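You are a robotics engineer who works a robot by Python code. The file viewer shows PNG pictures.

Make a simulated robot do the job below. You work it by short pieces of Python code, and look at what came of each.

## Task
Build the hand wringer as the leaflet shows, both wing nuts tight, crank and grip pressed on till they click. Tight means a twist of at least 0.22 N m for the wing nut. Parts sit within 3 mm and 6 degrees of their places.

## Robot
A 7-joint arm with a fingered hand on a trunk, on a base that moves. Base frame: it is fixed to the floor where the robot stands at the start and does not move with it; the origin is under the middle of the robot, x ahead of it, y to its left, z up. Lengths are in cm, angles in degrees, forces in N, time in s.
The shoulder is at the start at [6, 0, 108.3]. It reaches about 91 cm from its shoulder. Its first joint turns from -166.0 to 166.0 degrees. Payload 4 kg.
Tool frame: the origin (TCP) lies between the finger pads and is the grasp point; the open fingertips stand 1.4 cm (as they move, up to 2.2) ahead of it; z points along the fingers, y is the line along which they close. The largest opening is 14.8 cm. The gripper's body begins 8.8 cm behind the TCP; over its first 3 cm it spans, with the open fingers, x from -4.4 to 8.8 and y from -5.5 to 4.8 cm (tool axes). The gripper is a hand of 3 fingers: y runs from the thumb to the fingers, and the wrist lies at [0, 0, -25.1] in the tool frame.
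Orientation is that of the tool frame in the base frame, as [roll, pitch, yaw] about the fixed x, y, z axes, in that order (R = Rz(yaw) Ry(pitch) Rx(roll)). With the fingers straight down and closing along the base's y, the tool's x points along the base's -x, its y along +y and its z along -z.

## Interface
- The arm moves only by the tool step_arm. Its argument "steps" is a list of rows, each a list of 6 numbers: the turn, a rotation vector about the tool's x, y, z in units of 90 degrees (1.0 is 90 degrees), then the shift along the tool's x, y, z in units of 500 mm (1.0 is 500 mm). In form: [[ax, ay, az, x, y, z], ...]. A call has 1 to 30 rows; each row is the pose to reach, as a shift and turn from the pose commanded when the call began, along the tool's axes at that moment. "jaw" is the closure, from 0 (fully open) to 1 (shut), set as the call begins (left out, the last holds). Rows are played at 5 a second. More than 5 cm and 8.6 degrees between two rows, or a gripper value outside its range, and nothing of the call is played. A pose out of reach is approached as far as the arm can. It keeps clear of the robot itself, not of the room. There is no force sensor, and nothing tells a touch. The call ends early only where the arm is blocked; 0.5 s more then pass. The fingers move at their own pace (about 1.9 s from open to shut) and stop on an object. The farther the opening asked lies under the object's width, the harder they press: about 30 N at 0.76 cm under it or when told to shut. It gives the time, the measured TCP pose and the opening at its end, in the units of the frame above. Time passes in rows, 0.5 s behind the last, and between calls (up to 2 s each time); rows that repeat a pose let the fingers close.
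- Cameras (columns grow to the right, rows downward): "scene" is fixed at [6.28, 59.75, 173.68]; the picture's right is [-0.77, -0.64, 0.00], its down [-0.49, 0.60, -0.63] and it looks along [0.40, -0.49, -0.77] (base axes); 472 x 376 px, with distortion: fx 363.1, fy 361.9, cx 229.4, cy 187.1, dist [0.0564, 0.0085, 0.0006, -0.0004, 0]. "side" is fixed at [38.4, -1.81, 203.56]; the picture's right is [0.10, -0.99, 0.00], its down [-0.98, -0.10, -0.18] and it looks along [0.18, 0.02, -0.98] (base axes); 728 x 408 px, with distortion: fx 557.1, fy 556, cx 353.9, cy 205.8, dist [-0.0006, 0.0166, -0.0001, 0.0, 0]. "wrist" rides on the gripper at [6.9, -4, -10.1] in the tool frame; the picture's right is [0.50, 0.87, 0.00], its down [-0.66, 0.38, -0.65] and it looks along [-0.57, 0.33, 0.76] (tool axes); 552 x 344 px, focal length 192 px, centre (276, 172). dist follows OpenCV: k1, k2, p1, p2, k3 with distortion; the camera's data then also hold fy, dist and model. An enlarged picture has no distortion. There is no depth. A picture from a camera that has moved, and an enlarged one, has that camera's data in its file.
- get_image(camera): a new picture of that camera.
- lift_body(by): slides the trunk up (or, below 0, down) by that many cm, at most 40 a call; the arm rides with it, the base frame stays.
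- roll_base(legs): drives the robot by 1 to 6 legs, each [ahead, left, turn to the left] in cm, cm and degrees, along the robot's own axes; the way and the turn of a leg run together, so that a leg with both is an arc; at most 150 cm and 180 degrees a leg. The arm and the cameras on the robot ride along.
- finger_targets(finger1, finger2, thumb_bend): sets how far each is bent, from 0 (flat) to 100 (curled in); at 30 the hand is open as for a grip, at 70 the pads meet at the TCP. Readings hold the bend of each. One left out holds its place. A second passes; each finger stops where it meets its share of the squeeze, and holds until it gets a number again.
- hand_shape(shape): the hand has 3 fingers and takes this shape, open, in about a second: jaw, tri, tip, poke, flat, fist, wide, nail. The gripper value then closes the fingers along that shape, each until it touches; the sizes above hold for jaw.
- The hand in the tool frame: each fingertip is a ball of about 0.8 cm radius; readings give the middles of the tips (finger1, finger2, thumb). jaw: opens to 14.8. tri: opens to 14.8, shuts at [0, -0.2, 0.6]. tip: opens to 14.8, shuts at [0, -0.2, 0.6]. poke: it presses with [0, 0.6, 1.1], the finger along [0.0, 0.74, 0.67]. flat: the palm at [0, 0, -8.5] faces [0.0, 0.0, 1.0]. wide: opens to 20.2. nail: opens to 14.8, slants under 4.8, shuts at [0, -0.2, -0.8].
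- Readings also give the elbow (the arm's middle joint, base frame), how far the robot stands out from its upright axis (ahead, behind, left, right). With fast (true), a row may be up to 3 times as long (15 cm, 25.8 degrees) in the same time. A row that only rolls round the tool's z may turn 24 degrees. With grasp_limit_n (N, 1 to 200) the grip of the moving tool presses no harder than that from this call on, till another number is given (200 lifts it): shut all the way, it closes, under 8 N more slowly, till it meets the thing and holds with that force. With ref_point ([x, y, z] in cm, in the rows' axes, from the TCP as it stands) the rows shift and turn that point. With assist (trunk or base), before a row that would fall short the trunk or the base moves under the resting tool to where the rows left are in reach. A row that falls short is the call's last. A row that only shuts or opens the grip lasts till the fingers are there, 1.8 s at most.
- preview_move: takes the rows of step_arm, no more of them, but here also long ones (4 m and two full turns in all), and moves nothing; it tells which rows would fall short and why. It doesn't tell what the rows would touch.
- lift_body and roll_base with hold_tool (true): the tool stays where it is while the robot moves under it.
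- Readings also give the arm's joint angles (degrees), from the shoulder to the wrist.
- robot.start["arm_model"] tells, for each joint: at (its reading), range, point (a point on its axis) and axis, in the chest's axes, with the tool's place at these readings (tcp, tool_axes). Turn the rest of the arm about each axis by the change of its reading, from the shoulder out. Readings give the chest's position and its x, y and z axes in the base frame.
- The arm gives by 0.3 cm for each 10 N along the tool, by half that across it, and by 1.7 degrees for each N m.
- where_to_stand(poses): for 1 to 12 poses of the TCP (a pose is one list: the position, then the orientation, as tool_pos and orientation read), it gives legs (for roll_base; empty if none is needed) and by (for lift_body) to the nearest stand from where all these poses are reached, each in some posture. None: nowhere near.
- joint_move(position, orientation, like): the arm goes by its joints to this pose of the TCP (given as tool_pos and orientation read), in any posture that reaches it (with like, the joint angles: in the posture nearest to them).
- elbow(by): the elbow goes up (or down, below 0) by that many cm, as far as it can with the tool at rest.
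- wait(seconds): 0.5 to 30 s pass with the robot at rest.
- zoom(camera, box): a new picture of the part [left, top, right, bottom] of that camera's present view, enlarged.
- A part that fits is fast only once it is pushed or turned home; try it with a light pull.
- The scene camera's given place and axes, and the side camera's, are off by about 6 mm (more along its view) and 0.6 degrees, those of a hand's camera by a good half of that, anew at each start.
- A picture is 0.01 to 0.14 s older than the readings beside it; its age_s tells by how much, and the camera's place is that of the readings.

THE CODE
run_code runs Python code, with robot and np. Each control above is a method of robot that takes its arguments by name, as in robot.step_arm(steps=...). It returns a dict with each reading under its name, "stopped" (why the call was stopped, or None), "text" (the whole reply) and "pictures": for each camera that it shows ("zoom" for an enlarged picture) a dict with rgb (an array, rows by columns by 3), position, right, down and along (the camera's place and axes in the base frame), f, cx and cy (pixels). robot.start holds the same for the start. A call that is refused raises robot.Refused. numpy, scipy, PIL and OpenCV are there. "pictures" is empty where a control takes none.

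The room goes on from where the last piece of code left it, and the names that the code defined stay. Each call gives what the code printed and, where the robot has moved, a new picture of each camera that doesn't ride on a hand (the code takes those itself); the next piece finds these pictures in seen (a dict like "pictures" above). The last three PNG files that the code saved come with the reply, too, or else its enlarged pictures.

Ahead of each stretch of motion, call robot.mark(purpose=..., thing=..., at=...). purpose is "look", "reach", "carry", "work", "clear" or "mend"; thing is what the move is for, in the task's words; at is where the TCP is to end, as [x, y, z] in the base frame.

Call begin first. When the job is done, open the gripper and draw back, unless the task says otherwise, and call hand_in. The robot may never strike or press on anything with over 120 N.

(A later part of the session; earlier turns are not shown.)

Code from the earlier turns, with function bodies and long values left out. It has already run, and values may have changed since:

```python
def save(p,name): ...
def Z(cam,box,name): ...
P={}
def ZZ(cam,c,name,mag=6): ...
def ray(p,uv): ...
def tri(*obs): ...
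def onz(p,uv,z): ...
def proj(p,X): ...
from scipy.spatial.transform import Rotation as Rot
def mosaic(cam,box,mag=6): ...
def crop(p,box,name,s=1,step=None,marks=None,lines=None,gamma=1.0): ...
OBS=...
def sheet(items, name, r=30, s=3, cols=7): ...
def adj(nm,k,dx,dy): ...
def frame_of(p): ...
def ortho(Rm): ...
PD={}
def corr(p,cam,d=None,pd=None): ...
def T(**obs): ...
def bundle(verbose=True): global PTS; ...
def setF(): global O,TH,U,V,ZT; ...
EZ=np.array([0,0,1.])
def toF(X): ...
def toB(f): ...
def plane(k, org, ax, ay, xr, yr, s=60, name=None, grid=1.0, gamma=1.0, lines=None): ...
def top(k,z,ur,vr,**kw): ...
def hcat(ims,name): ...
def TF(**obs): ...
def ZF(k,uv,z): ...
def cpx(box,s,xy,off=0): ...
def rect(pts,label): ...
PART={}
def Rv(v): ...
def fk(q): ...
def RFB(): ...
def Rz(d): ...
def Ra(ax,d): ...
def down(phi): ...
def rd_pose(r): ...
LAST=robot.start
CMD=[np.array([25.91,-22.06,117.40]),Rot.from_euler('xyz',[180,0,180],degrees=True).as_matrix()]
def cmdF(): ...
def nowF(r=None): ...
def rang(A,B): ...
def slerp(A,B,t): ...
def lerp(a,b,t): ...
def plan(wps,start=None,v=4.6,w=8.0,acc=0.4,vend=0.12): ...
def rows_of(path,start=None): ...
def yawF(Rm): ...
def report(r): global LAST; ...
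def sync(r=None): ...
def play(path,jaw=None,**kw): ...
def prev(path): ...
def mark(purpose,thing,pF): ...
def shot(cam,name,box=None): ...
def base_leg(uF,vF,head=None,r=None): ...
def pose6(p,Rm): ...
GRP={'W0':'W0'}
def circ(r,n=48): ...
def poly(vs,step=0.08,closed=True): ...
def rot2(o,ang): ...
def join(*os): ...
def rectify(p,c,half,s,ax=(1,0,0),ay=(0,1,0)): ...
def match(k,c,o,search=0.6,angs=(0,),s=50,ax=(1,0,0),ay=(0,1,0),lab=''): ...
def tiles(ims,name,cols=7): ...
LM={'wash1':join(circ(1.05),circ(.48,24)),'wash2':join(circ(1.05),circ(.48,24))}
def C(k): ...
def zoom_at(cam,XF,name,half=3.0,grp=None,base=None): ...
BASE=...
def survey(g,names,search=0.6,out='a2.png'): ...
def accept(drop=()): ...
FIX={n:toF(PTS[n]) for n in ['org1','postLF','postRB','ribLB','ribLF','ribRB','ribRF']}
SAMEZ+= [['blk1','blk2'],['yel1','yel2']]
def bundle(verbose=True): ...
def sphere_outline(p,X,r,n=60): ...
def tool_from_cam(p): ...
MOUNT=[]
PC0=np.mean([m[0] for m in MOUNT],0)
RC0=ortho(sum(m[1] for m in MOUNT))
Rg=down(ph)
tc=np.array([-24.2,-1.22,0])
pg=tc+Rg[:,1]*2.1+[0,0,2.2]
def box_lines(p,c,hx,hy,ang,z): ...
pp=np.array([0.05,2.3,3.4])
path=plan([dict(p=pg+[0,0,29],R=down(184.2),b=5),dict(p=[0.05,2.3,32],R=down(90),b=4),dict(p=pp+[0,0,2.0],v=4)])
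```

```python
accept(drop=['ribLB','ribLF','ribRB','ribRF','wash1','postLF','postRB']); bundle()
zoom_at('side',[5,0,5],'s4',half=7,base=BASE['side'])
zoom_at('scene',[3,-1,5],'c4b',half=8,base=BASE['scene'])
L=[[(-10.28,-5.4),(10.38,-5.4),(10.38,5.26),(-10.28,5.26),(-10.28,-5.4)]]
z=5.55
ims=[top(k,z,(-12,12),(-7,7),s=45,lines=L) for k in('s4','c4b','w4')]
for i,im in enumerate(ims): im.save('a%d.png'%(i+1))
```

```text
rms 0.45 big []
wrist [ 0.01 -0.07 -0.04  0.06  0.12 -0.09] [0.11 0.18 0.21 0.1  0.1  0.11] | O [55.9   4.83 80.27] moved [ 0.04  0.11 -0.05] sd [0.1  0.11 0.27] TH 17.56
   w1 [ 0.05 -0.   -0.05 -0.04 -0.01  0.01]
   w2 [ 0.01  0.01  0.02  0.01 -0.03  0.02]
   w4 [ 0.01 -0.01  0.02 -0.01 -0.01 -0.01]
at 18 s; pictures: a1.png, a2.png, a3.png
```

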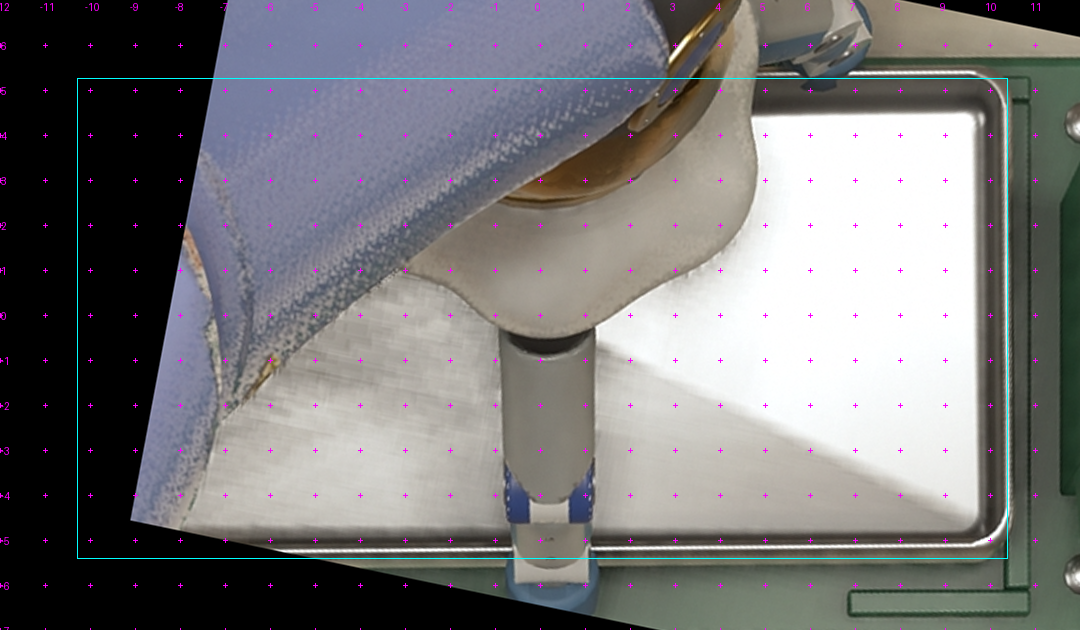

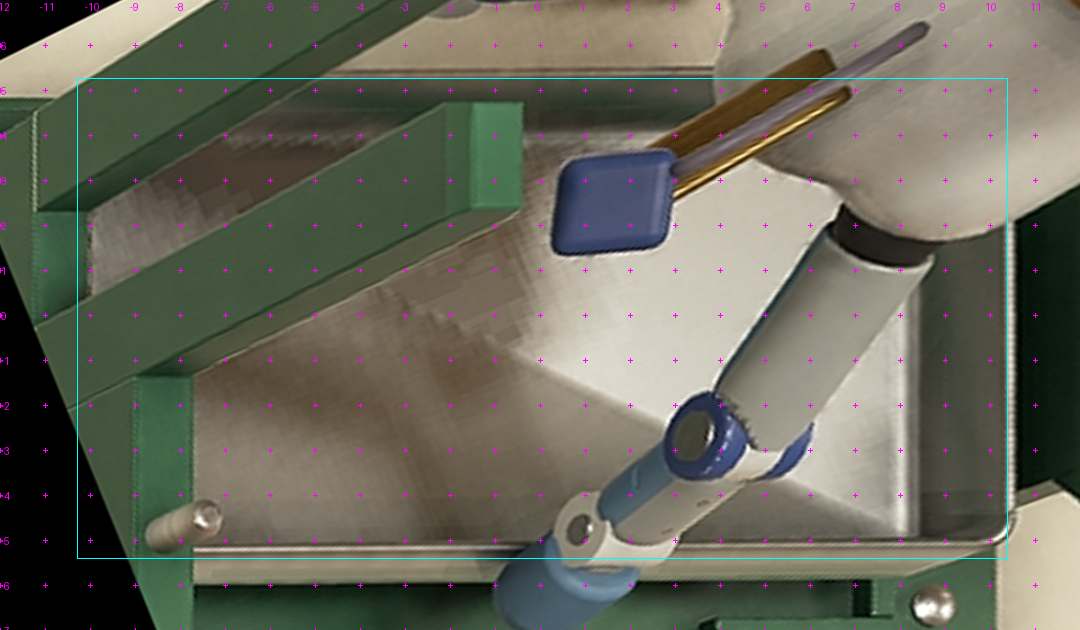

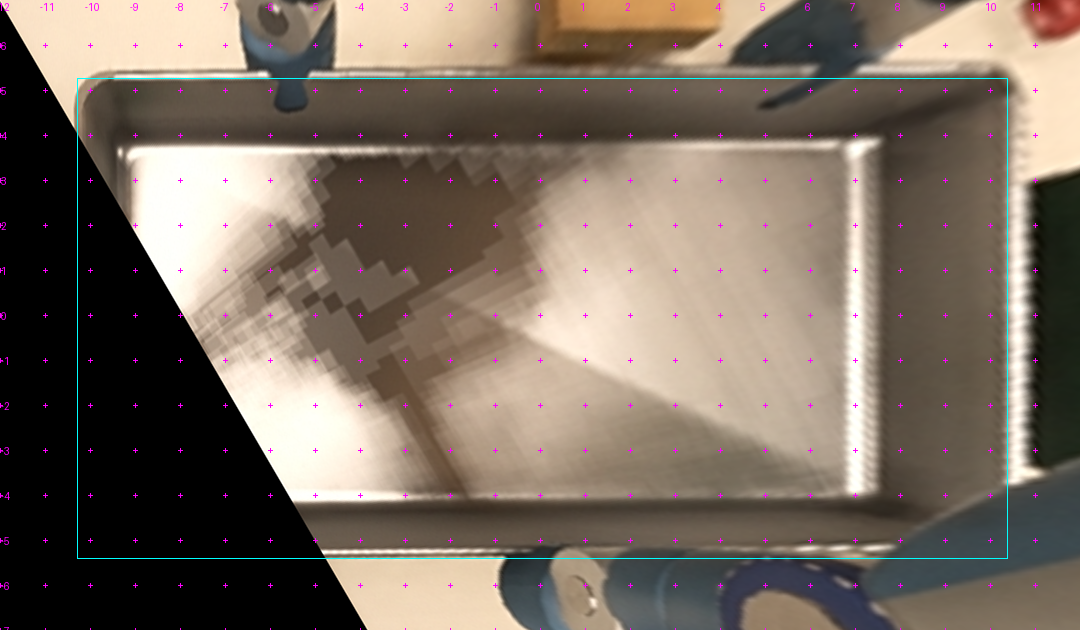

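```python
CMD[0]=CMD[0]+RFB()@np.array([0.14,0.16,0.0]); CMD[1]=Rz(0.23)@CMD[1]
def rel(d=(0,0,0),dyaw=0,about=None,base=None):
    p,Rm=base or cmdF(); Rr=Rz(dyaw)
    if about is not None: a=np.array(about,float); p=a+Rr@(p-a)
    return dict(p=p+np.array(d,float),R=Rr@Rm)
w=rel((-0.08,-0.13,-0.8),-0.5,about=[0,0,0]); w['b']=0.5; w['v']=1
r=play(plan([w,dict(p=w['p']+[0,0,-1.25],v=0.7)]))
zoom_at('side',[5,0,3],'s5',half=7,base=BASE['side']); zoom_at('scene',[3,-1,3],'c5',half=8,base=BASE['scene'])
top('s5',3.75,(-12,12),(-7,7),s=45,lines=L,name='a1.png');top('c5',3.75,(-12,12),(-7,7),s=45,lines=L,name='a2.png');
```

```text
t 18.4 stopped None | cmd [0.23 2.25 3.4 ] phi 89.7 | read-cmd [-0.05  0.01  0.16] [-0.3  -0.1  -0.06]
   open 13.6 wide bend [39.0, 38.0, 32.0] tips [[5.56, 3.39, 0.89], [-5.61, 3.5, 0.9], [-0.01, -8.56, 0.42]]
   q [-27.2, 46.6, -32.9, 116.0, 47.9, 32.0, -39.9] elbowF [-10.11 -13.78  55.1 ] chest [13.64, -8.62, 114.24]
at 18 s; pictures: scene, side, a1.png, a2.png
```

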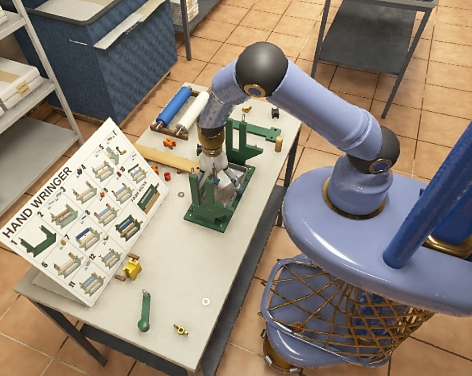

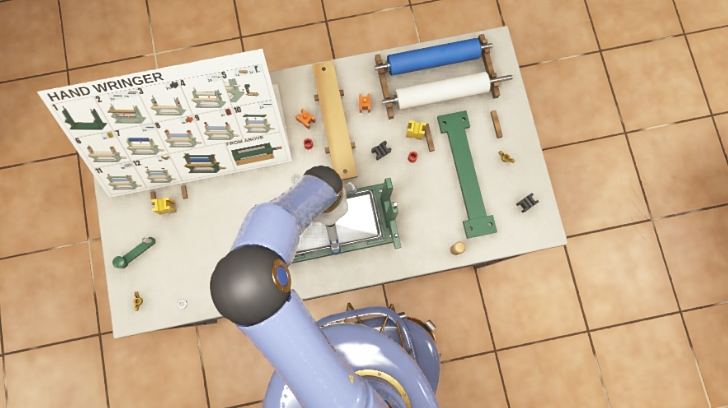

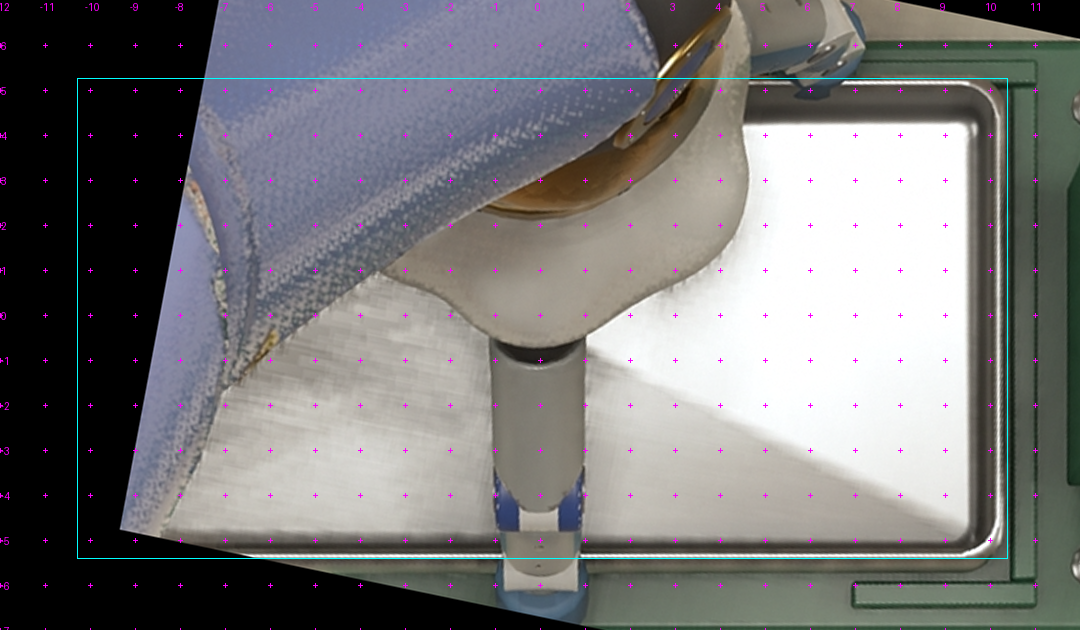

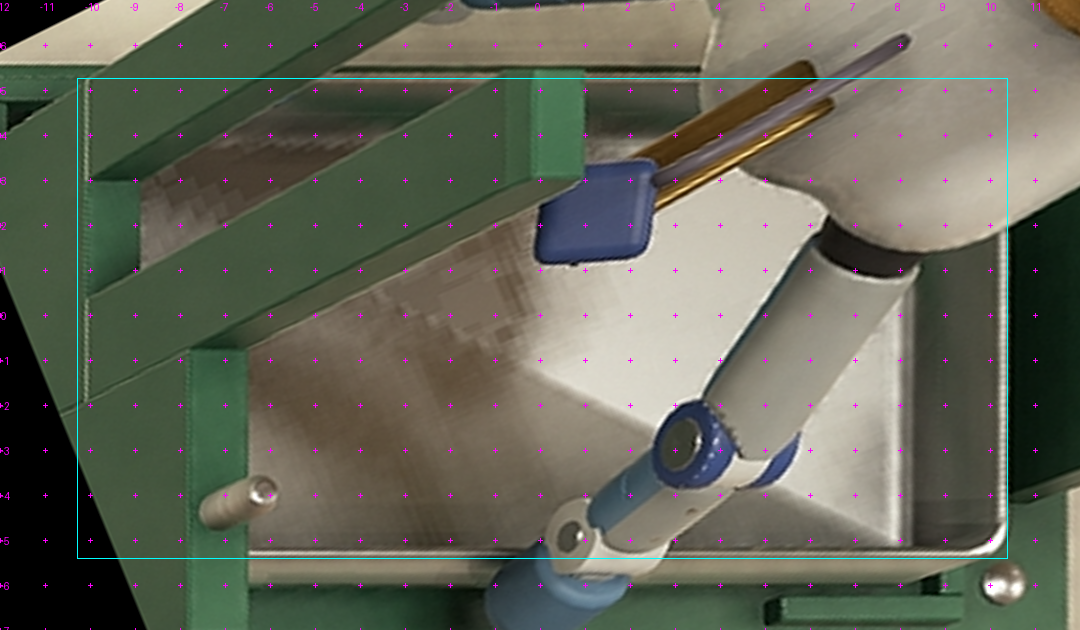

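```python
ENV={}
def addbox(n,c,h,ang=0,Rm=None): ENV[n]=(np.array(c,float),np.array(h,float),Rz(ang) if Rm is None else Rm)
addbox('table',[0,11.8,-2],[50.6,26.7,2]); addbox('plate',[0,0,.6],[14.3,6.7,.6])
for s,nm in((-1,'L'),(1,'R')):
    addbox('postF'+nm,[12.46*s,-2.33,10.5],[.6,1.05,10.55]); addbox('postB'+nm,[12.46*s,2.33,10.5],[.6,1.05,10.55]); addbox('web'+nm,[12.46*s,0,4.3],[.6,3.4,4.3])
    addbox('stud'+nm,[12.46*s,-2.32*s,22.5],[.4,.4,1.45]); addbox('brk'+nm,[12.46*s,-6.3,8.5],[.6,2.9,3.25]); addbox('pin'+nm,[12.46*s,-6.7,12.4],[.4,.4,.75])
addbox('leaf',[-26.7,23.55,13.4],[21.05,15.1,.3],Rm=Ra([1,0,0],59.7))
addbox('tray',[0,0,2.5],[10.33,5.33,1.28]); addbox('board',[5.59,23.36,1.5],[2.47,14.1,.48])
for n in ['blk1','blk2','yel1','yel2','org1','org2']:
    c=toF(PTS[n]); addbox(n,[c[0],c[1],c[2]/2],[1.88,1.26,c[2]/2],PART[n][1]-.3)
for n in ['org1','org2']: c=toF(PTS[n]); addbox(n+'peg',[c[0],c[1],2.9],[.5,.5,.7])
for n in ['spr1','spr2']: c=toF(PTS[n]); addbox(n,[c[0],c[1],1.4],[1.0,1.0,1.4])
addbox('white',[31.05,24.78,2.9],[10.8,2.3,2.3]); addbox('blue',[31.05,33.25,2.9],[10.8,2.3,2.3]); addbox('rackL',[18.5,28.8,1.7],[.6,7.7,1.7]); addbox('rackR',[43.5,28.8,1.7],[.6,7.7,1.7])
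addbox('bar',[32.4,5.2,.6],[3.4,14.5,.6]); addbox('grip',[25.91,-11.17,2.95],[1.2,1.2,2.95]); addbox('crank',[-43.3,2.6,1.15],[5,1.3,1.15],26.7); addbox('crpin',[-39.88,4.33,2.2],[.5,.5,2.2])
addbox('nutA',[-44.19,-8.1,1.1],[2,.85,1.1],85); addbox('nutB',[42.03,6.91,1.1],[2,.85,1.1],-50)
for n,a,b in [('stk1',(2012,651),(2442-400,810)),('stk2',(2408,573),(2447,727)),('stk3',(375,1057),(384,1132)),('stk4',(556,1019),(567,1096)),('sup1',(1402,809),(1583,775)),('sup2',(1337,494),(1514,460))]:
    A,B=ZF('S0',a,1.0),ZF('S0',b,1.0); d=B-A; addbox(n,[(A[0]+B[0])/2,(A[1]+B[1])/2,.5],[np.linalg.norm(d)/2,.6,.5],np.degrees(np.arctan2(d[1],d[0]))); print(n,A,B)
def tipz(r): return -8.3+np.sqrt(9.7**2-(r-4.5)**2)
def hand_spheres(rs):
    S=[];N=[]
    for nm,d,r in zip(('f1','f2','th'),((.866,.5),(-.866,.5),(0,-1)),rs if np.ndim(rs) else [rs]*3):
        zt=tipz(r); tip=np.array([r,zt]); dj=np.array([r+.15,zt-2.3]); b=np.array([4.1,-8.6]); v=dj-b; Ld=np.linalg.norm(v); n=np.array([v[1],-v[0]])/Ld
        l1,l2=4.5,3.3; a=(l1*l1-l2*l2+Ld*Ld)/(2*Ld); mj=b+v/Ld*a+n*np.sqrt(max(l1*l1-a*a,0))
        pts=[(tip,.82)]+[(tip+(dj-tip)*t+[.15*(1-t),0],1.02) for t in(.25,.6,1)]+[(dj+(mj-dj)*t,1.0) for t in(.33,.66,1)]+[(mj+(b-mj)*t,1.05) for t in(.25,.5,.75,1)]
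        for q,rr in pts: S.append([d[0]*q[0],d[1]*q[0],q[1],rr]); N.append(nm)
    for a in range(0,360,30):
        for z in(-9.7,-12): S.append([3.6*np.cos(np.radians(a)),3.6*np.sin(np.radians(a)),z,1.25]); N.append('palm')
    for a in range(0,360,60): S.append([1.6*np.cos(np.radians(a)),1.6*np.sin(np.radians(a)),-9.7,1.2]); N.append('palm')
    S.append([0,0,-9.7,1.2]); N.append('palm')
    for z in(-15,-18,-21): S.append([0,0,z,3.7]); N.append('wrist')
    S.append([0,0,-25.1,4.5]); N.append('wrist'); S.append([7.4,-4.3,-10.9,1.7]); N.append('cam'); S.append([5.5,-3.2,-12.2,1.2]); N.append('cam')
    return np.array(S),N
def sdist(X,box):
    c,h,Rm=box; q=np.abs((X-c)@Rm)-h; return np.linalg.norm(np.maximum(q,0),axis=1)+np.minimum(q.max(1),0)
def clear(path,rs,skip=(),held=None,show=4,sub=2):
    S,N=hand_spheres(rs); N=list(N)
    if held is not None: S=np.vstack([S,held]); N+=['held']*len(held)
    pp=[path[0]]+[lerp(a,b,t) for a,b in zip(path[:-1],path[1:]) for t in np.linspace(0,1,sub+1)[1:]]; out={}
    sh=toF(LAST['chest position'])+np.array([0,6,0])
    for i,(p,Rm) in enumerate(pp):
        X=p+S[:,:3]@Rm.T; rr=S[:,3]; NN=N
        w=p+Rm@[0,0,-25.1]; d=w-sh; D=np.linalg.norm(d); up=EZ-d*(d@EZ)/D/D; up/=np.linalg.norm(up); el=sh+d*.51+up*np.sqrt(max(33.2**2-D*D/4,0))*0.8
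        X=np.vstack([X,[w+(el-w)*t for t in np.linspace(.1,1,8)]]); rr=np.concatenate([rr,[4.7]*8]); NN=N+['forearm']*8
        for n,b in ENV.items():
            if n in skip: continue
            e=sdist(X,b)-rr; j=e.argmin()
            if n not in out or e[j]<out[n][0]: out[n]=(round(float(e[j]),2),NN[j],i//sub)
    print('clear:',sorted(out.items(),key=lambda t:t[1][0])[:show],'| max wrist dist %.1f'%max(np.linalg.norm(p+Rm@[0,0,-25.1]-sh) for p,Rm in path))
def jaw_for(r):
    mx={'wide':20.2}.get(LAST['shape'],14.8); return float(np.clip(1-(2*r-1.6)/mx,0,1))
bc=np.array([5.57,23.39,0]); Rg=down(180); pg=bc+Rg[:,1]*1.08+[0,0,2.75]
p0=cmdF()[0]
pa=plan([dict(p=p0+[0,1,6])]); clear(pa,9.3,skip=['tray'])
pb=plan([dict(p=[2,12,12],R=down(135),b=6),dict(p=pg+[0,0,9],R=Rg,b=3),dict(p=pg+[0,0,3.5])],start=pa[-1]); clear(pb,5.3); clear(pb[:4],9.3)
clear([(pg,Rg)],5.3); prev(pa+pb+[(pg,Rg)]);
```

```text
stk1 [26.22 18.31  1.  ] [25.92 11.91  1.  ]
stk2 [41.92 18.27  1.  ] [41.86 11.97  1.  ]
stk3 [-37.64  15.25   1.  ] [-37.72  12.35   1.  ]
stk4 [-30.77  15.32   1.  ] [-30.81  12.32   1.  ]
sup1 [ 2.02 16.89  1.  ] [ 9.05 16.82  1.  ]
sup2 [ 2.01 29.81  1.  ] [ 9.01 29.77  1.  ]
clear: [('plate', (2.24, 'th', 0)), ('board', (2.38, 'f2', 0)), ('postFL', (2.96, 'cam', 0)), ('table', (3.43, 'f1', 0))] | max wrist dist 41.6
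clear: [('spr1', (2.18, 'f1', 14)), ('board', (2.35, 'f1', 14)), ('org2', (2.51, 'th', 14)), ('org1peg', (2.66, 'f2', 14))] | max wrist dist 62.0
clear: [('postFL', (3.21, 'cam', 0)), ('postBL', (3.65, 'cam', 0)), ('studL', (4.15, 'cam', 0)), ('tray', (4.79, 'th', 0))] | max wrist dist 45.8
clear: [('board', (0.33, 'f2', 0)), ('sup2', (0.46, 'f2', 0)), ('sup1', (0.52, 'f1', 0)), ('table', (0.56, 'f1', 0))] | max wrist dist 62.2
20 rows; every row is in reach
fingertips at the last pose, as now bent (base frame): [[73.3, 9.2, 82.2], [84.0, 12.6, 82.2], [82.1, -0.5, 82.7]]
at 18 s; pictures: scene, side
```

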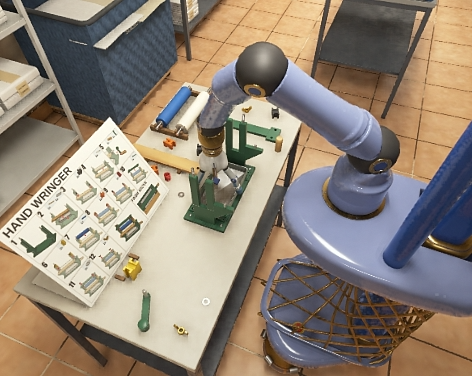

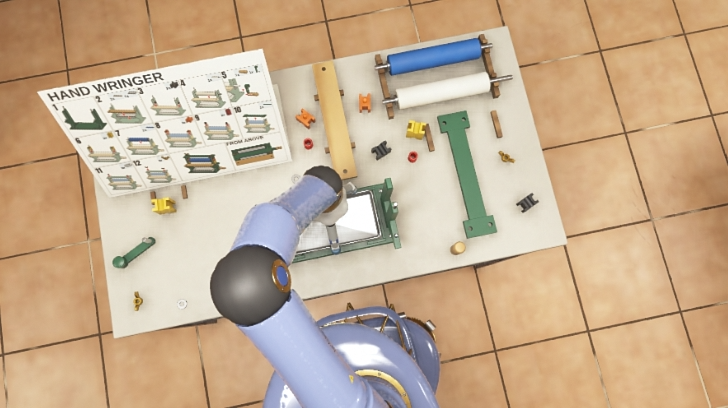

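```python
mark('clear','tray',pa[-1][0])
r=play([cmdF()]*3+pa,jaw=jaw_for(9.4))
mark('reach','board',pg)
pb=plan([dict(p=[2,12,12],R=down(135),b=6),dict(p=pg+[0,0,9],R=Rg,b=3),dict(p=pg+[0,0,3.5])])
r=play(pb,jaw=jaw_for(5.4))
survey('w6',['wash1','org1','org2','bh1','blk1','yel2'],out='a2.png')
crop('w6',[0,0,552,344],'a1.png',s=2,lines=[box_lines(C('w6'),bc,14.12,2.47,90,1.98)]);
zoom_at('side',[0,0,3],'s6',half=8,base=BASE['side']); top('s6',3.75,(-12,12),(-7,7),s=45,lines=L,name='a3.png');
```

```text
t 21.5 stopped None | cmd [0.23 3.25 9.4 ] phi 89.7 | read-cmd [-0.06  0.08  0.12] [-0.1  -0.1  -0.06]
   open 17.15 wide bend [20.0, 20.0, 15.0] tips [[8.12, 4.75, -0.09], [-8.06, 4.68, -0.09], [0.05, -9.46, -0.14]]
   q [-32.7, 40.8, -40.6, 114.9, 41.4, 39.8, -34.2] elbowF [-11.01 -16.86  57.94] chest [13.66, -8.62, 114.21]
t 25.1 stopped None | cmd [ 4.49 23.39  6.25] phi 180.0 | read-cmd [ 0.11 -0.07 -0.04] [ 0.1  -0.3  -0.36]
   open 9.29 wide bend [45.0, 45.0, 45.0] tips [[4.52, 2.73, 0.58], [-4.55, 2.66, 0.62], [-0.01, -5.42, 0.6]]
   q [-5.2, 66.8, -20.5, 55.2, 21.3, 60.9, -103.6] elbowF [-1.53 -5.97 43.8 ] chest [13.54, -8.53, 114.2]
at 25 s; pictures: scene, side, a2.png, a1.png, a3.png
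```

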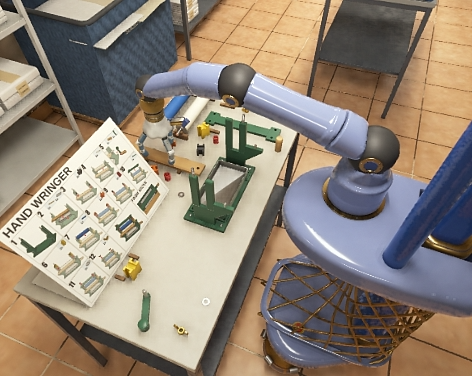

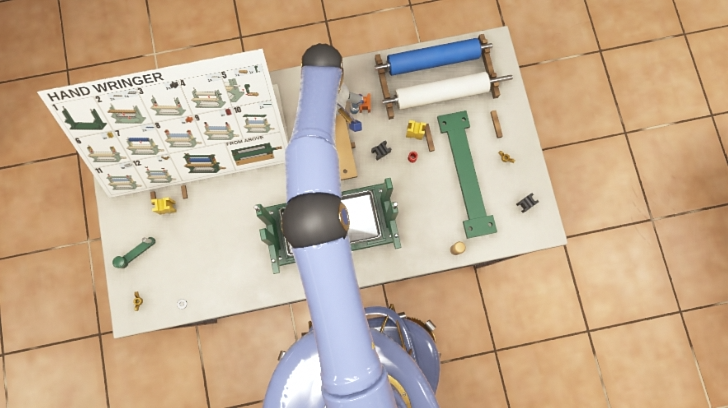

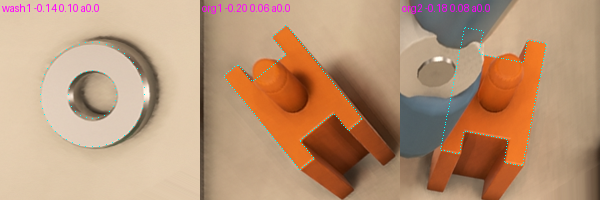

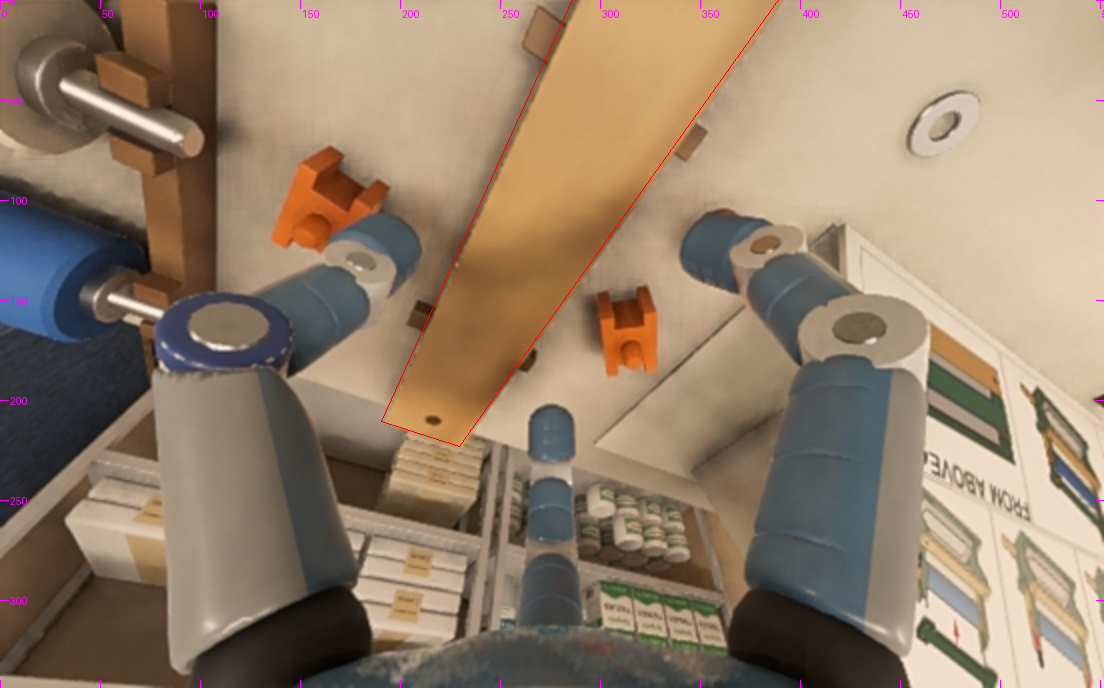

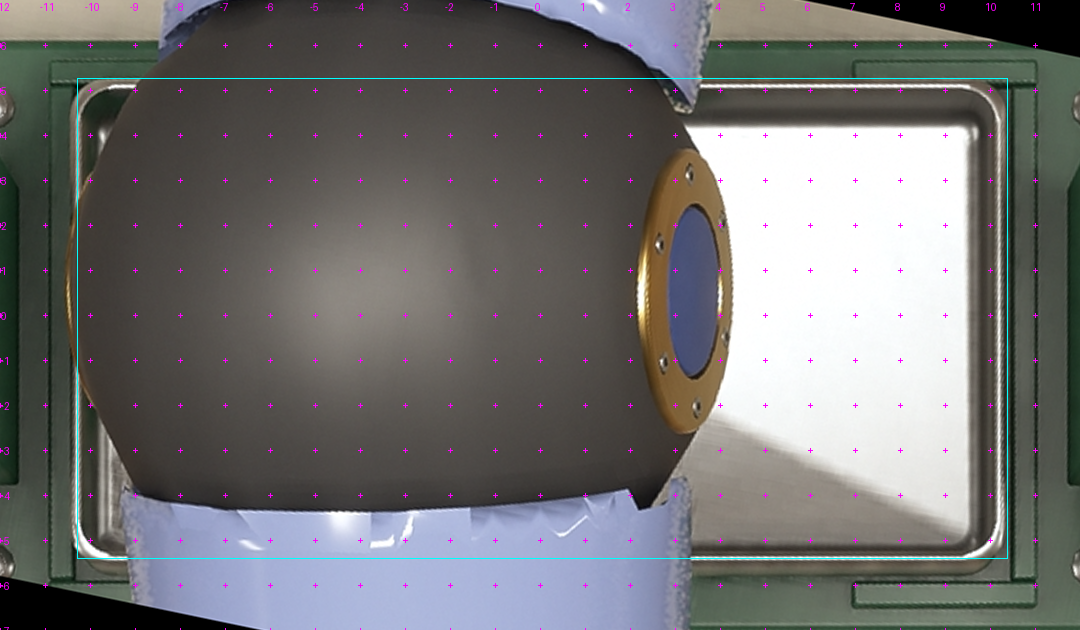

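```python
def tipz(r): return 0.6 if r<=8.2 else 0.6-0.66*(r-8.2)
OBS['org1']={'S0':match('S0',toF(PTS['org1']),LM['org1'],search=.3)['uv']}; FIX.pop('org1')
accept(); SAMEZ.append(['org1','org2']); bundle()
def true_tool(g):
    """tool pose in F from the wrist picture group g, after the fit"""
    p=P[g]; Rm=ortho(frame_of(p)); pd=PD.get(g,np.zeros(6)); Rt=Rv(np.radians(pd[3:]))@Rm@RC0.T; o=np.array(p['position'])+pd[:3]
    return toF(o-Rt@PC0),RFB().T@Rt
for g in ['w2','w3','w4','w6']:
    p=P[g]; pt,Rt=p['tool']; MOUNT.append((Rt.T@(p['position']-pt),Rt.T@frame_of(p))); print(g,MOUNT[-1][0])
PC0=np.mean([m[0] for m in MOUNT],0); RC0=ortho(sum(m[1] for m in MOUNT)); print(PC0)
for g in ['w2','w4','w6']:
    a,Ra_=true_tool(g); c0,c1=P[g]['cmd']; print(g,a-toF(c0),Rot.from_matrix(Ra_@(RFB().T@c1).T).as_rotvec()*57.3)
pg=bc+Rg[:,1]*1.08+[0,0,2.05]
r=play(plan([dict(p=pg,v=1.5)]))
r=play([cmdF()],jaw=1.0,grasp_limit_n=15)
shot('wrist','w7'); crop('w7',[0,0,552,344],'a1.png',s=2,lines=[box_lines(C('w7'),bc,14.12,2.47,90,1.98)]);
zoom_at('scene',[5,22,4],'c7',half=9,base=BASE['scene']); crop('c7',[0,0,472,376],'a2.png',s=2,lines=[box_lines(C('c7'),bc,14.12,2.47,90,1.98)]);
```

```text
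rms 0.44 big []
wrist [ 0.01 -0.11 -0.08  0.05  0.17 -0.15] [0.1  0.18 0.21 0.09 0.09 0.1 ] | O [55.88  4.87 80.25] moved [-0.03  0.04 -0.02] sd [0.09 0.11 0.27] TH 17.64
   w2 [-0.01  0.05  0.02  0.02 -0.02  0.04]
   w4 [ 0.01  0.    0.01 -0.   -0.   -0.  ]
   w6 [-0.01 -0.07  0.01 -0.02  0.   -0.01]
w2 [ 6.8  -4.05 -9.98]
w3 [  6.87  -3.74 -10.09]
w4 [  7.05  -3.89 -10.17]
w6 [  6.88  -3.79 -10.08]
[  6.85  -3.85 -10.11]
w2 [ 0.18  0.12 -0.09] [-0.22  0.01  0.23]
w4 [-0.04  0.12  0.07] [-0.06 -0.11  0.27]
w6 [ 0.09 -0.12 -0.05] [ 0.11 -0.21 -0.31]
t 26.3 stopped None | cmd [ 4.49 23.39  2.05] phi 179.9 | read-cmd [-0.1  -0.04  0.08] [ 0.1  -0.3  -0.36]
   open 9.29 wide bend [45.0, 45.0, 45.0] tips [[4.52, 2.73, 0.58], [-4.55, 2.66, 0.62], [-0.01, -5.42, 0.6]]
   q [-4.6, 71.4, -19.3, 53.5, 21.4, 57.9, -103.2] elbowF [-1.04 -5.35 41.51] chest [13.55, -8.53, 114.2]
t 28.0 stopped None | cmd [ 4.49 23.39  2.05] phi 179.9 | read-cmd [-0.12 -0.03  0.12] [ 0.1  -0.3  -0.36]
   open 6.45 wide bend [52.0, 54.0, 51.0] tips [[3.57, 2.1, 0.57], [-3.09, 1.91, 0.69], [0.03, -4.45, 0.67]]
   q [-4.6, 71.3, -19.3, 53.6, 21.4, 57.9, -103.3] elbowF [-1.28 -5.37 41.42] chest [13.54, -8.53, 114.2]
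at 28 s; pictures: scene, side, a1.png, a2.png
```

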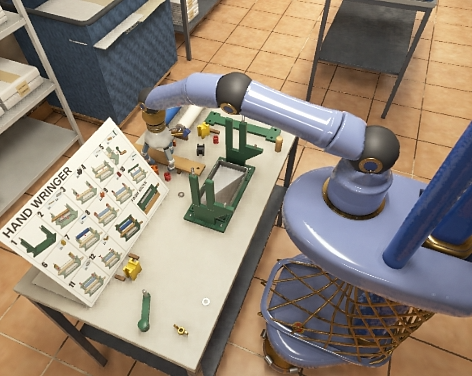

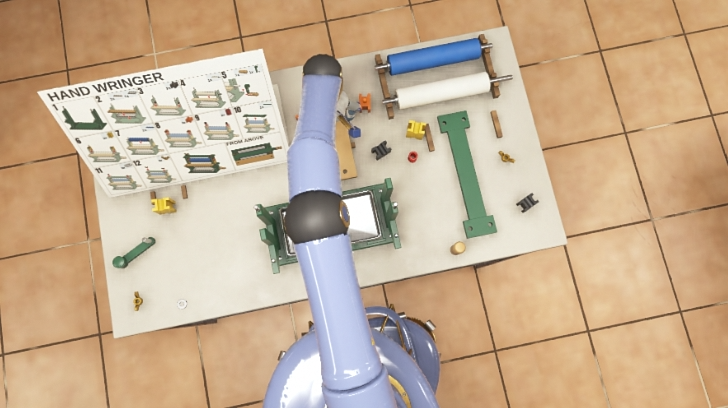

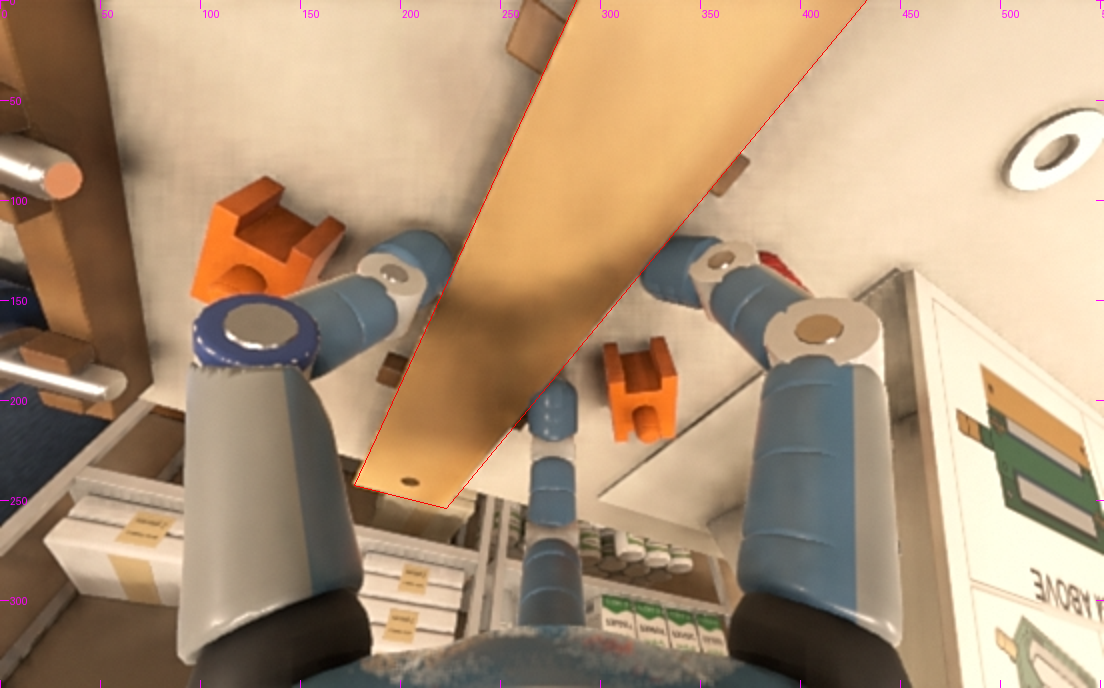

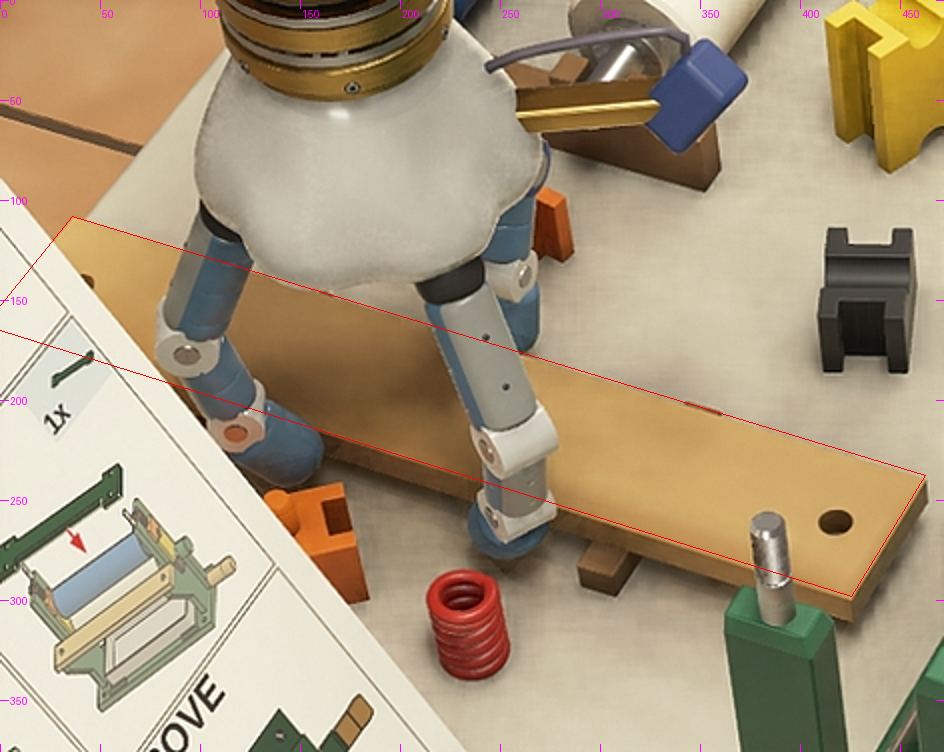

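```python
def held_box(c,h,r=0.3,n=(7,3,2)):
    g=[np.linspace(c[i]-h[i]+r,c[i]+h[i]-r,n[i]) for i in range(3)]
    return np.array([[x,y,z,r] for x in g[0] for y in g[1] for z in g[2]])
ENV.pop('board'); hb=held_box([0,-1.1,.6],[14.1,2.47,.48],n=(25,5,1))
pp=np.array([0.02,-6.69+1.1,12.8]); mark('carry','board',pp)
p0=cmdF()[0]
path=plan([dict(p=p0+[0,0,4],b=2,v=3),dict(p=[4,17,28],R=down(175),b=6),dict(p=[0,-6.6,29],R=down(90),b=4),dict(p=[0.02,-6.2,18],b=2),dict(p=pp+[0,0,2.1],v=2)])
clear(path[2:],4.2,held=hb); prev(path)
r=play(path)
def holes(names,z,cams=('side','scene','wrist'),o=circ(.49),search=0.7,tag='h',out='a1.png'):
    ims=[];res={}
    for nm,c in names.items():
        for cam in cams:
            k='%s_%s_%s'%(tag,nm,cam)
            p=zoom_at(cam,[c[0],c[1],z],k,half=2.5,base=P[tag] if cam=='wrist' else BASE[cam],grp=tag if cam=='wrist' else None)
            if p is None: continue
            m=match(k,[c[0],c[1],z],o,search=search,lab=nm+cam); ims.append(m['im']); res[nm,cam]=(k,m['uv'],m['c'])
    tiles(ims,out); return res
shot('wrist','w8'); GRP['w8']='w8'
H=holes({'L':(-12.45,-6.7),'R':(12.48,-6.68)},14.8,tag='w8')
crop('w8',[0,0,552,344],'a2.png',s=2,lines=[box_lines(C('w8'),[0.02,-6.69],14.12,2.47,0,14.8)]);
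```

```text
clear: [('postFL', (0.84, 'held', 18)), ('postFR', (0.84, 'held', 18)), ('pinL', (1.03, 'held', 18)), ('pinR', (1.03, 'held', 18))] | max wrist dist 60.6
21 rows; every row is in reach
fingertips at the last pose, as now bent (base frame): [[51.5, 7.2, 94.6], [53.3, 0.9, 94.6], [46.3, 2.0, 94.5]]
t 32.7 stopped None | cmd [ 0.02 -5.59 14.9 ] phi 90.0 | read-cmd [0.09 0.09 0.05] [ 0.2  -0.3  -0.14]
   open 5.96 wide bend [61.0, 62.0, 50.0] tips [[2.15, 1.36, 0.28], [-1.96, 1.43, 0.43], [0.01, -4.54, 0.56]]
   q [-36.0, 19.3, -39.5, 132.4, 21.5, 34.3, -19.9] elbowF [ -6.22 -25.91  64.8 ] chest [13.53, -8.53, 114.25]
at 33 s; pictures: scene, side, a1.png, a2.png
```

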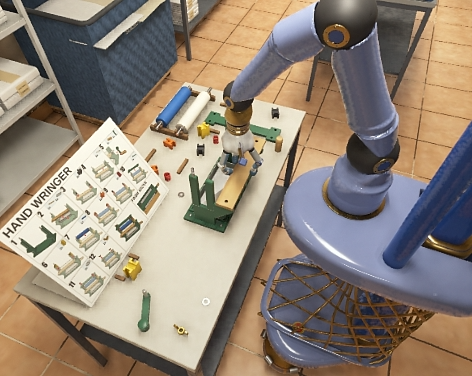

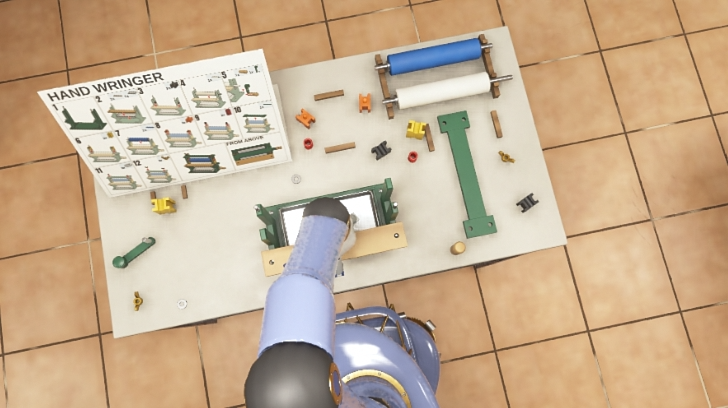

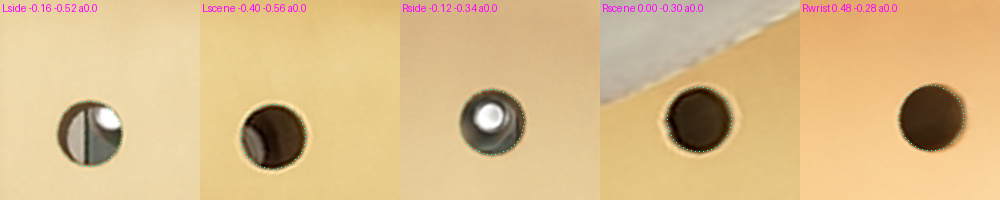

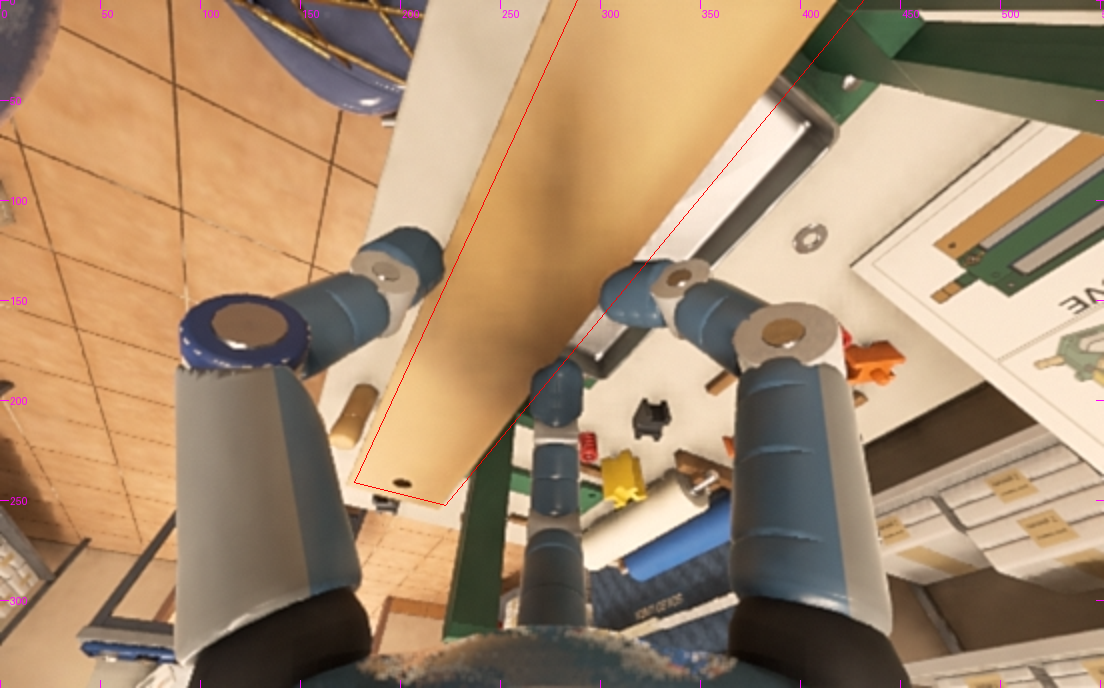

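```python
for nm in 'LR':
    print(nm,TF(**{v[0]:v[1] for k,v in H.items() if k[0]==nm}))
zoom_at('scene',[-4,-7,15],'c8',half=10,base=BASE['scene']); crop('c8',[0,0,472,376],'a1.png',s=2.5)
Lb=[[(-14.1,-9.6),(14.1,-9.6),(14.1,-4.66),(-14.1,-4.66),(-14.1,-9.6)]]
hcat([top('w8_L_side',14.6,(-15.5,-10),(-10.5,-3.5),s=70,lines=Lb),top('w8_L_scene',14.6,(-15.5,-10),(-10.5,-3.5),s=70,lines=Lb),top('w8_R_side',14.9,(10,15.5),(-10.5,-3.5),s=70,lines=Lb),top('w8_R_scene',14.9,(10,15.5),(-10.5,-3.5),s=70,lines=Lb)],'a2.png');
```

```text
L (array([-12.65,  -7.18,  14.51]), array([0.01, 0.01]))
R (array([12.3 , -7.05, 15.08]), array([0.03, 0.07, 0.06]))
at 33 s; pictures: a1.png, a2.png
```

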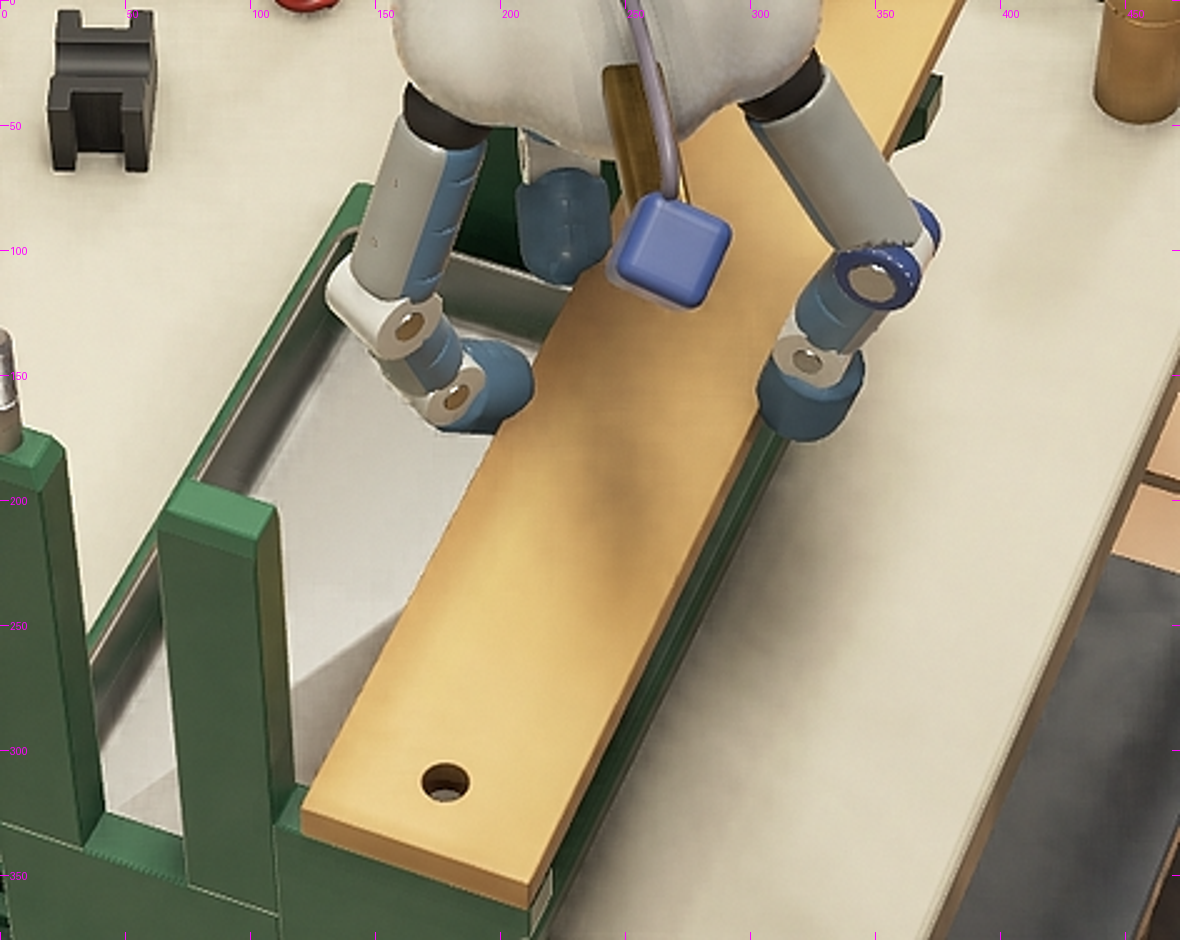

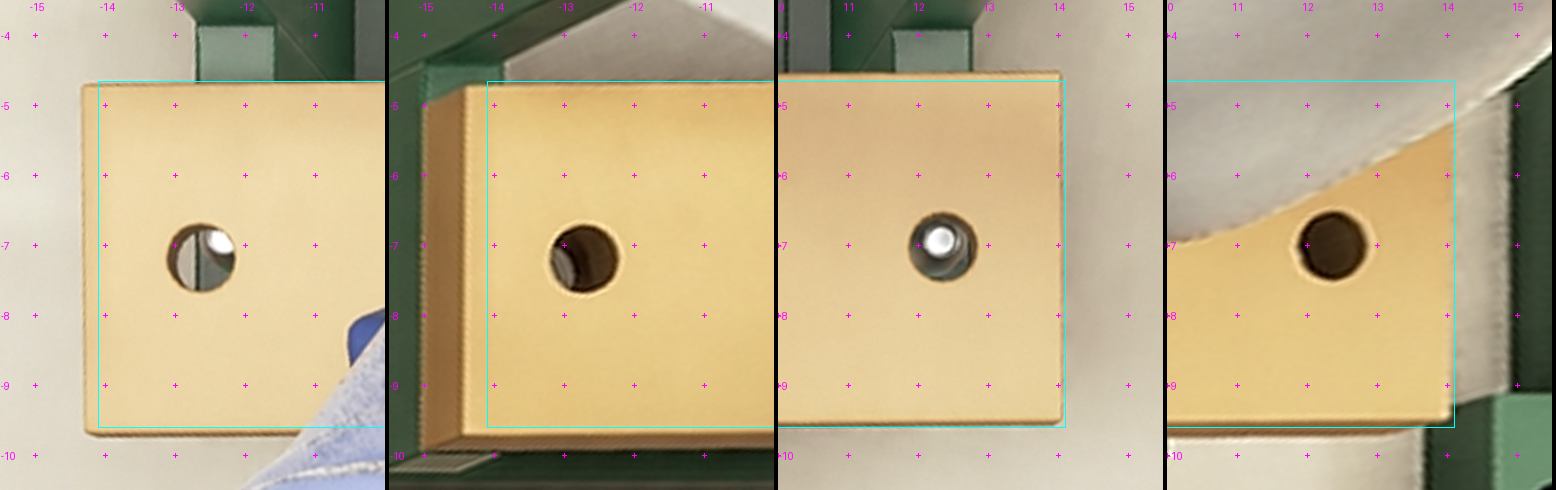

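```python
def align2(A,B,A2,B2,base=None):
    """tool pose that takes held points A,B to A2,B2 (least rotation)"""
    A,B,A2,B2=[np.array(x,float) for x in(A,B,A2,B2)]; a=(B-A)/np.linalg.norm(B-A); b=(B2-A2)/np.linalg.norm(B2-A2); ax=np.cross(a,b); s=np.linalg.norm(ax)
    Rr=np.eye(3) if s<1e-9 else Rv(ax/s*np.arcsin(s)); p,Rm=base or cmdF()
    return dict(p=(A2+B2)/2+Rr@(p-(A+B)/2),R=Rr@Rm)
pL,pR=toF(PTS['pinL']),toF(PTS['pinR']); print(pL,pR)
w=align2([-12.65,-7.18,14.51],[12.30,-7.05,15.08],[pL[0],pL[1],14.2],[pR[0],pR[1],14.2]); w['v']=1
r=play(plan([w]))
H=holes({'L':pL,'R':pR},14.2,cams=('side','scene'),tag='h9')
for nm in 'LR': print(nm,TF(**{v[0]:v[1] for k,v in H.items() if k[0]==nm}))
```

```text
[-12.48  -6.73  13.13] [12.5  -6.7  13.14]
t 33.3 stopped None | cmd [ 0.21 -5.19 14.3 ] phi 89.8 | read-cmd [-0.03  0.03  0.17] [-0.1  -0.01 -0.21]
   open 5.96 wide bend [61.0, 62.0, 50.0] tips [[2.15, 1.36, 0.28], [-1.96, 1.43, 0.43], [0.01, -4.54, 0.56]]
   q [-32.6, 20.8, -37.4, 131.5, 24.7, 34.4, -23.5] elbowF [ -6.02 -25.04  64.41] chest [13.51, -8.53, 114.25]
L (array([-12.52,  -6.62,  14.15]), array([0.01, 0.01]))
R (array([12.48, -6.66, 14.  ]), array([0.01, 0.01]))
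at 33 s; pictures: scene, side, a1.png
```

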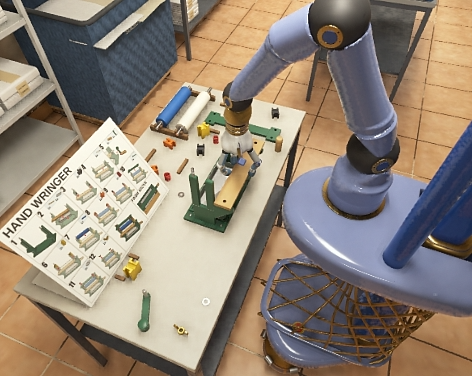

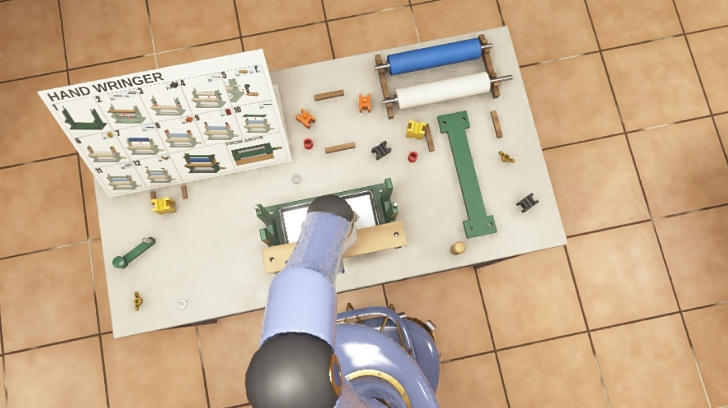

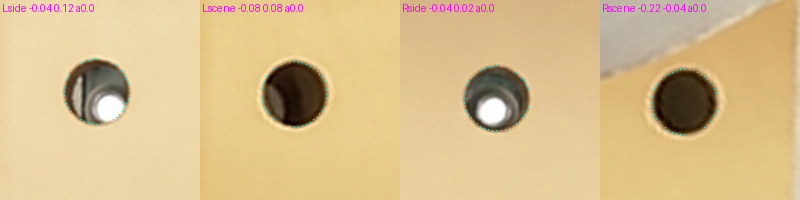

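```python
w=rel((0.03,-0.07,-0.3)); w['v']=.5; w['b']=.2
r=play(plan([w,dict(p=w['p']+[0,0,-1.35],v=0.5)]))
H=holes({'L':pL,'R':pR},12.55,cams=('side','scene'),tag='h10')
for nm in 'LR': print(nm,TF(**{v[0]:v[1] for k,v in H.items() if k[0]==nm}))
hcat([plane('h10_L_scene',[-14.1,0,0],[0,1,0],[0,0,1],(-11,-2),(9,16),s=70),plane('h10_R_scene',[12.5,0,0],[0,1,0],[0,0,1],(-11,-2),(9,16),s=70)],'a2.png');
```

```text
t 34.3 stopped None | cmd [ 0.24 -5.26 12.65] phi 89.8 | read-cmd [-0.06  0.04  0.24] [-0.2  -0.11 -0.4 ]
   open 5.96 wide bend [61.0, 62.0, 50.0] tips [[2.15, 1.36, 0.28], [-1.96, 1.43, 0.43], [0.01, -4.54, 0.56]]
   q [-30.4, 23.0, -35.1, 132.1, 27.3, 32.1, -25.9] elbowF [ -6.45 -23.41  63.87] chest [13.61, -8.59, 114.3]
L (array([-12.52,  -6.78,  12.7 ]), array([0., 0.]))
R (array([12.49, -6.8 , 12.71]), array([0.01, 0.01]))
at 34 s; pictures: scene, side, a1.png, a2.png
```

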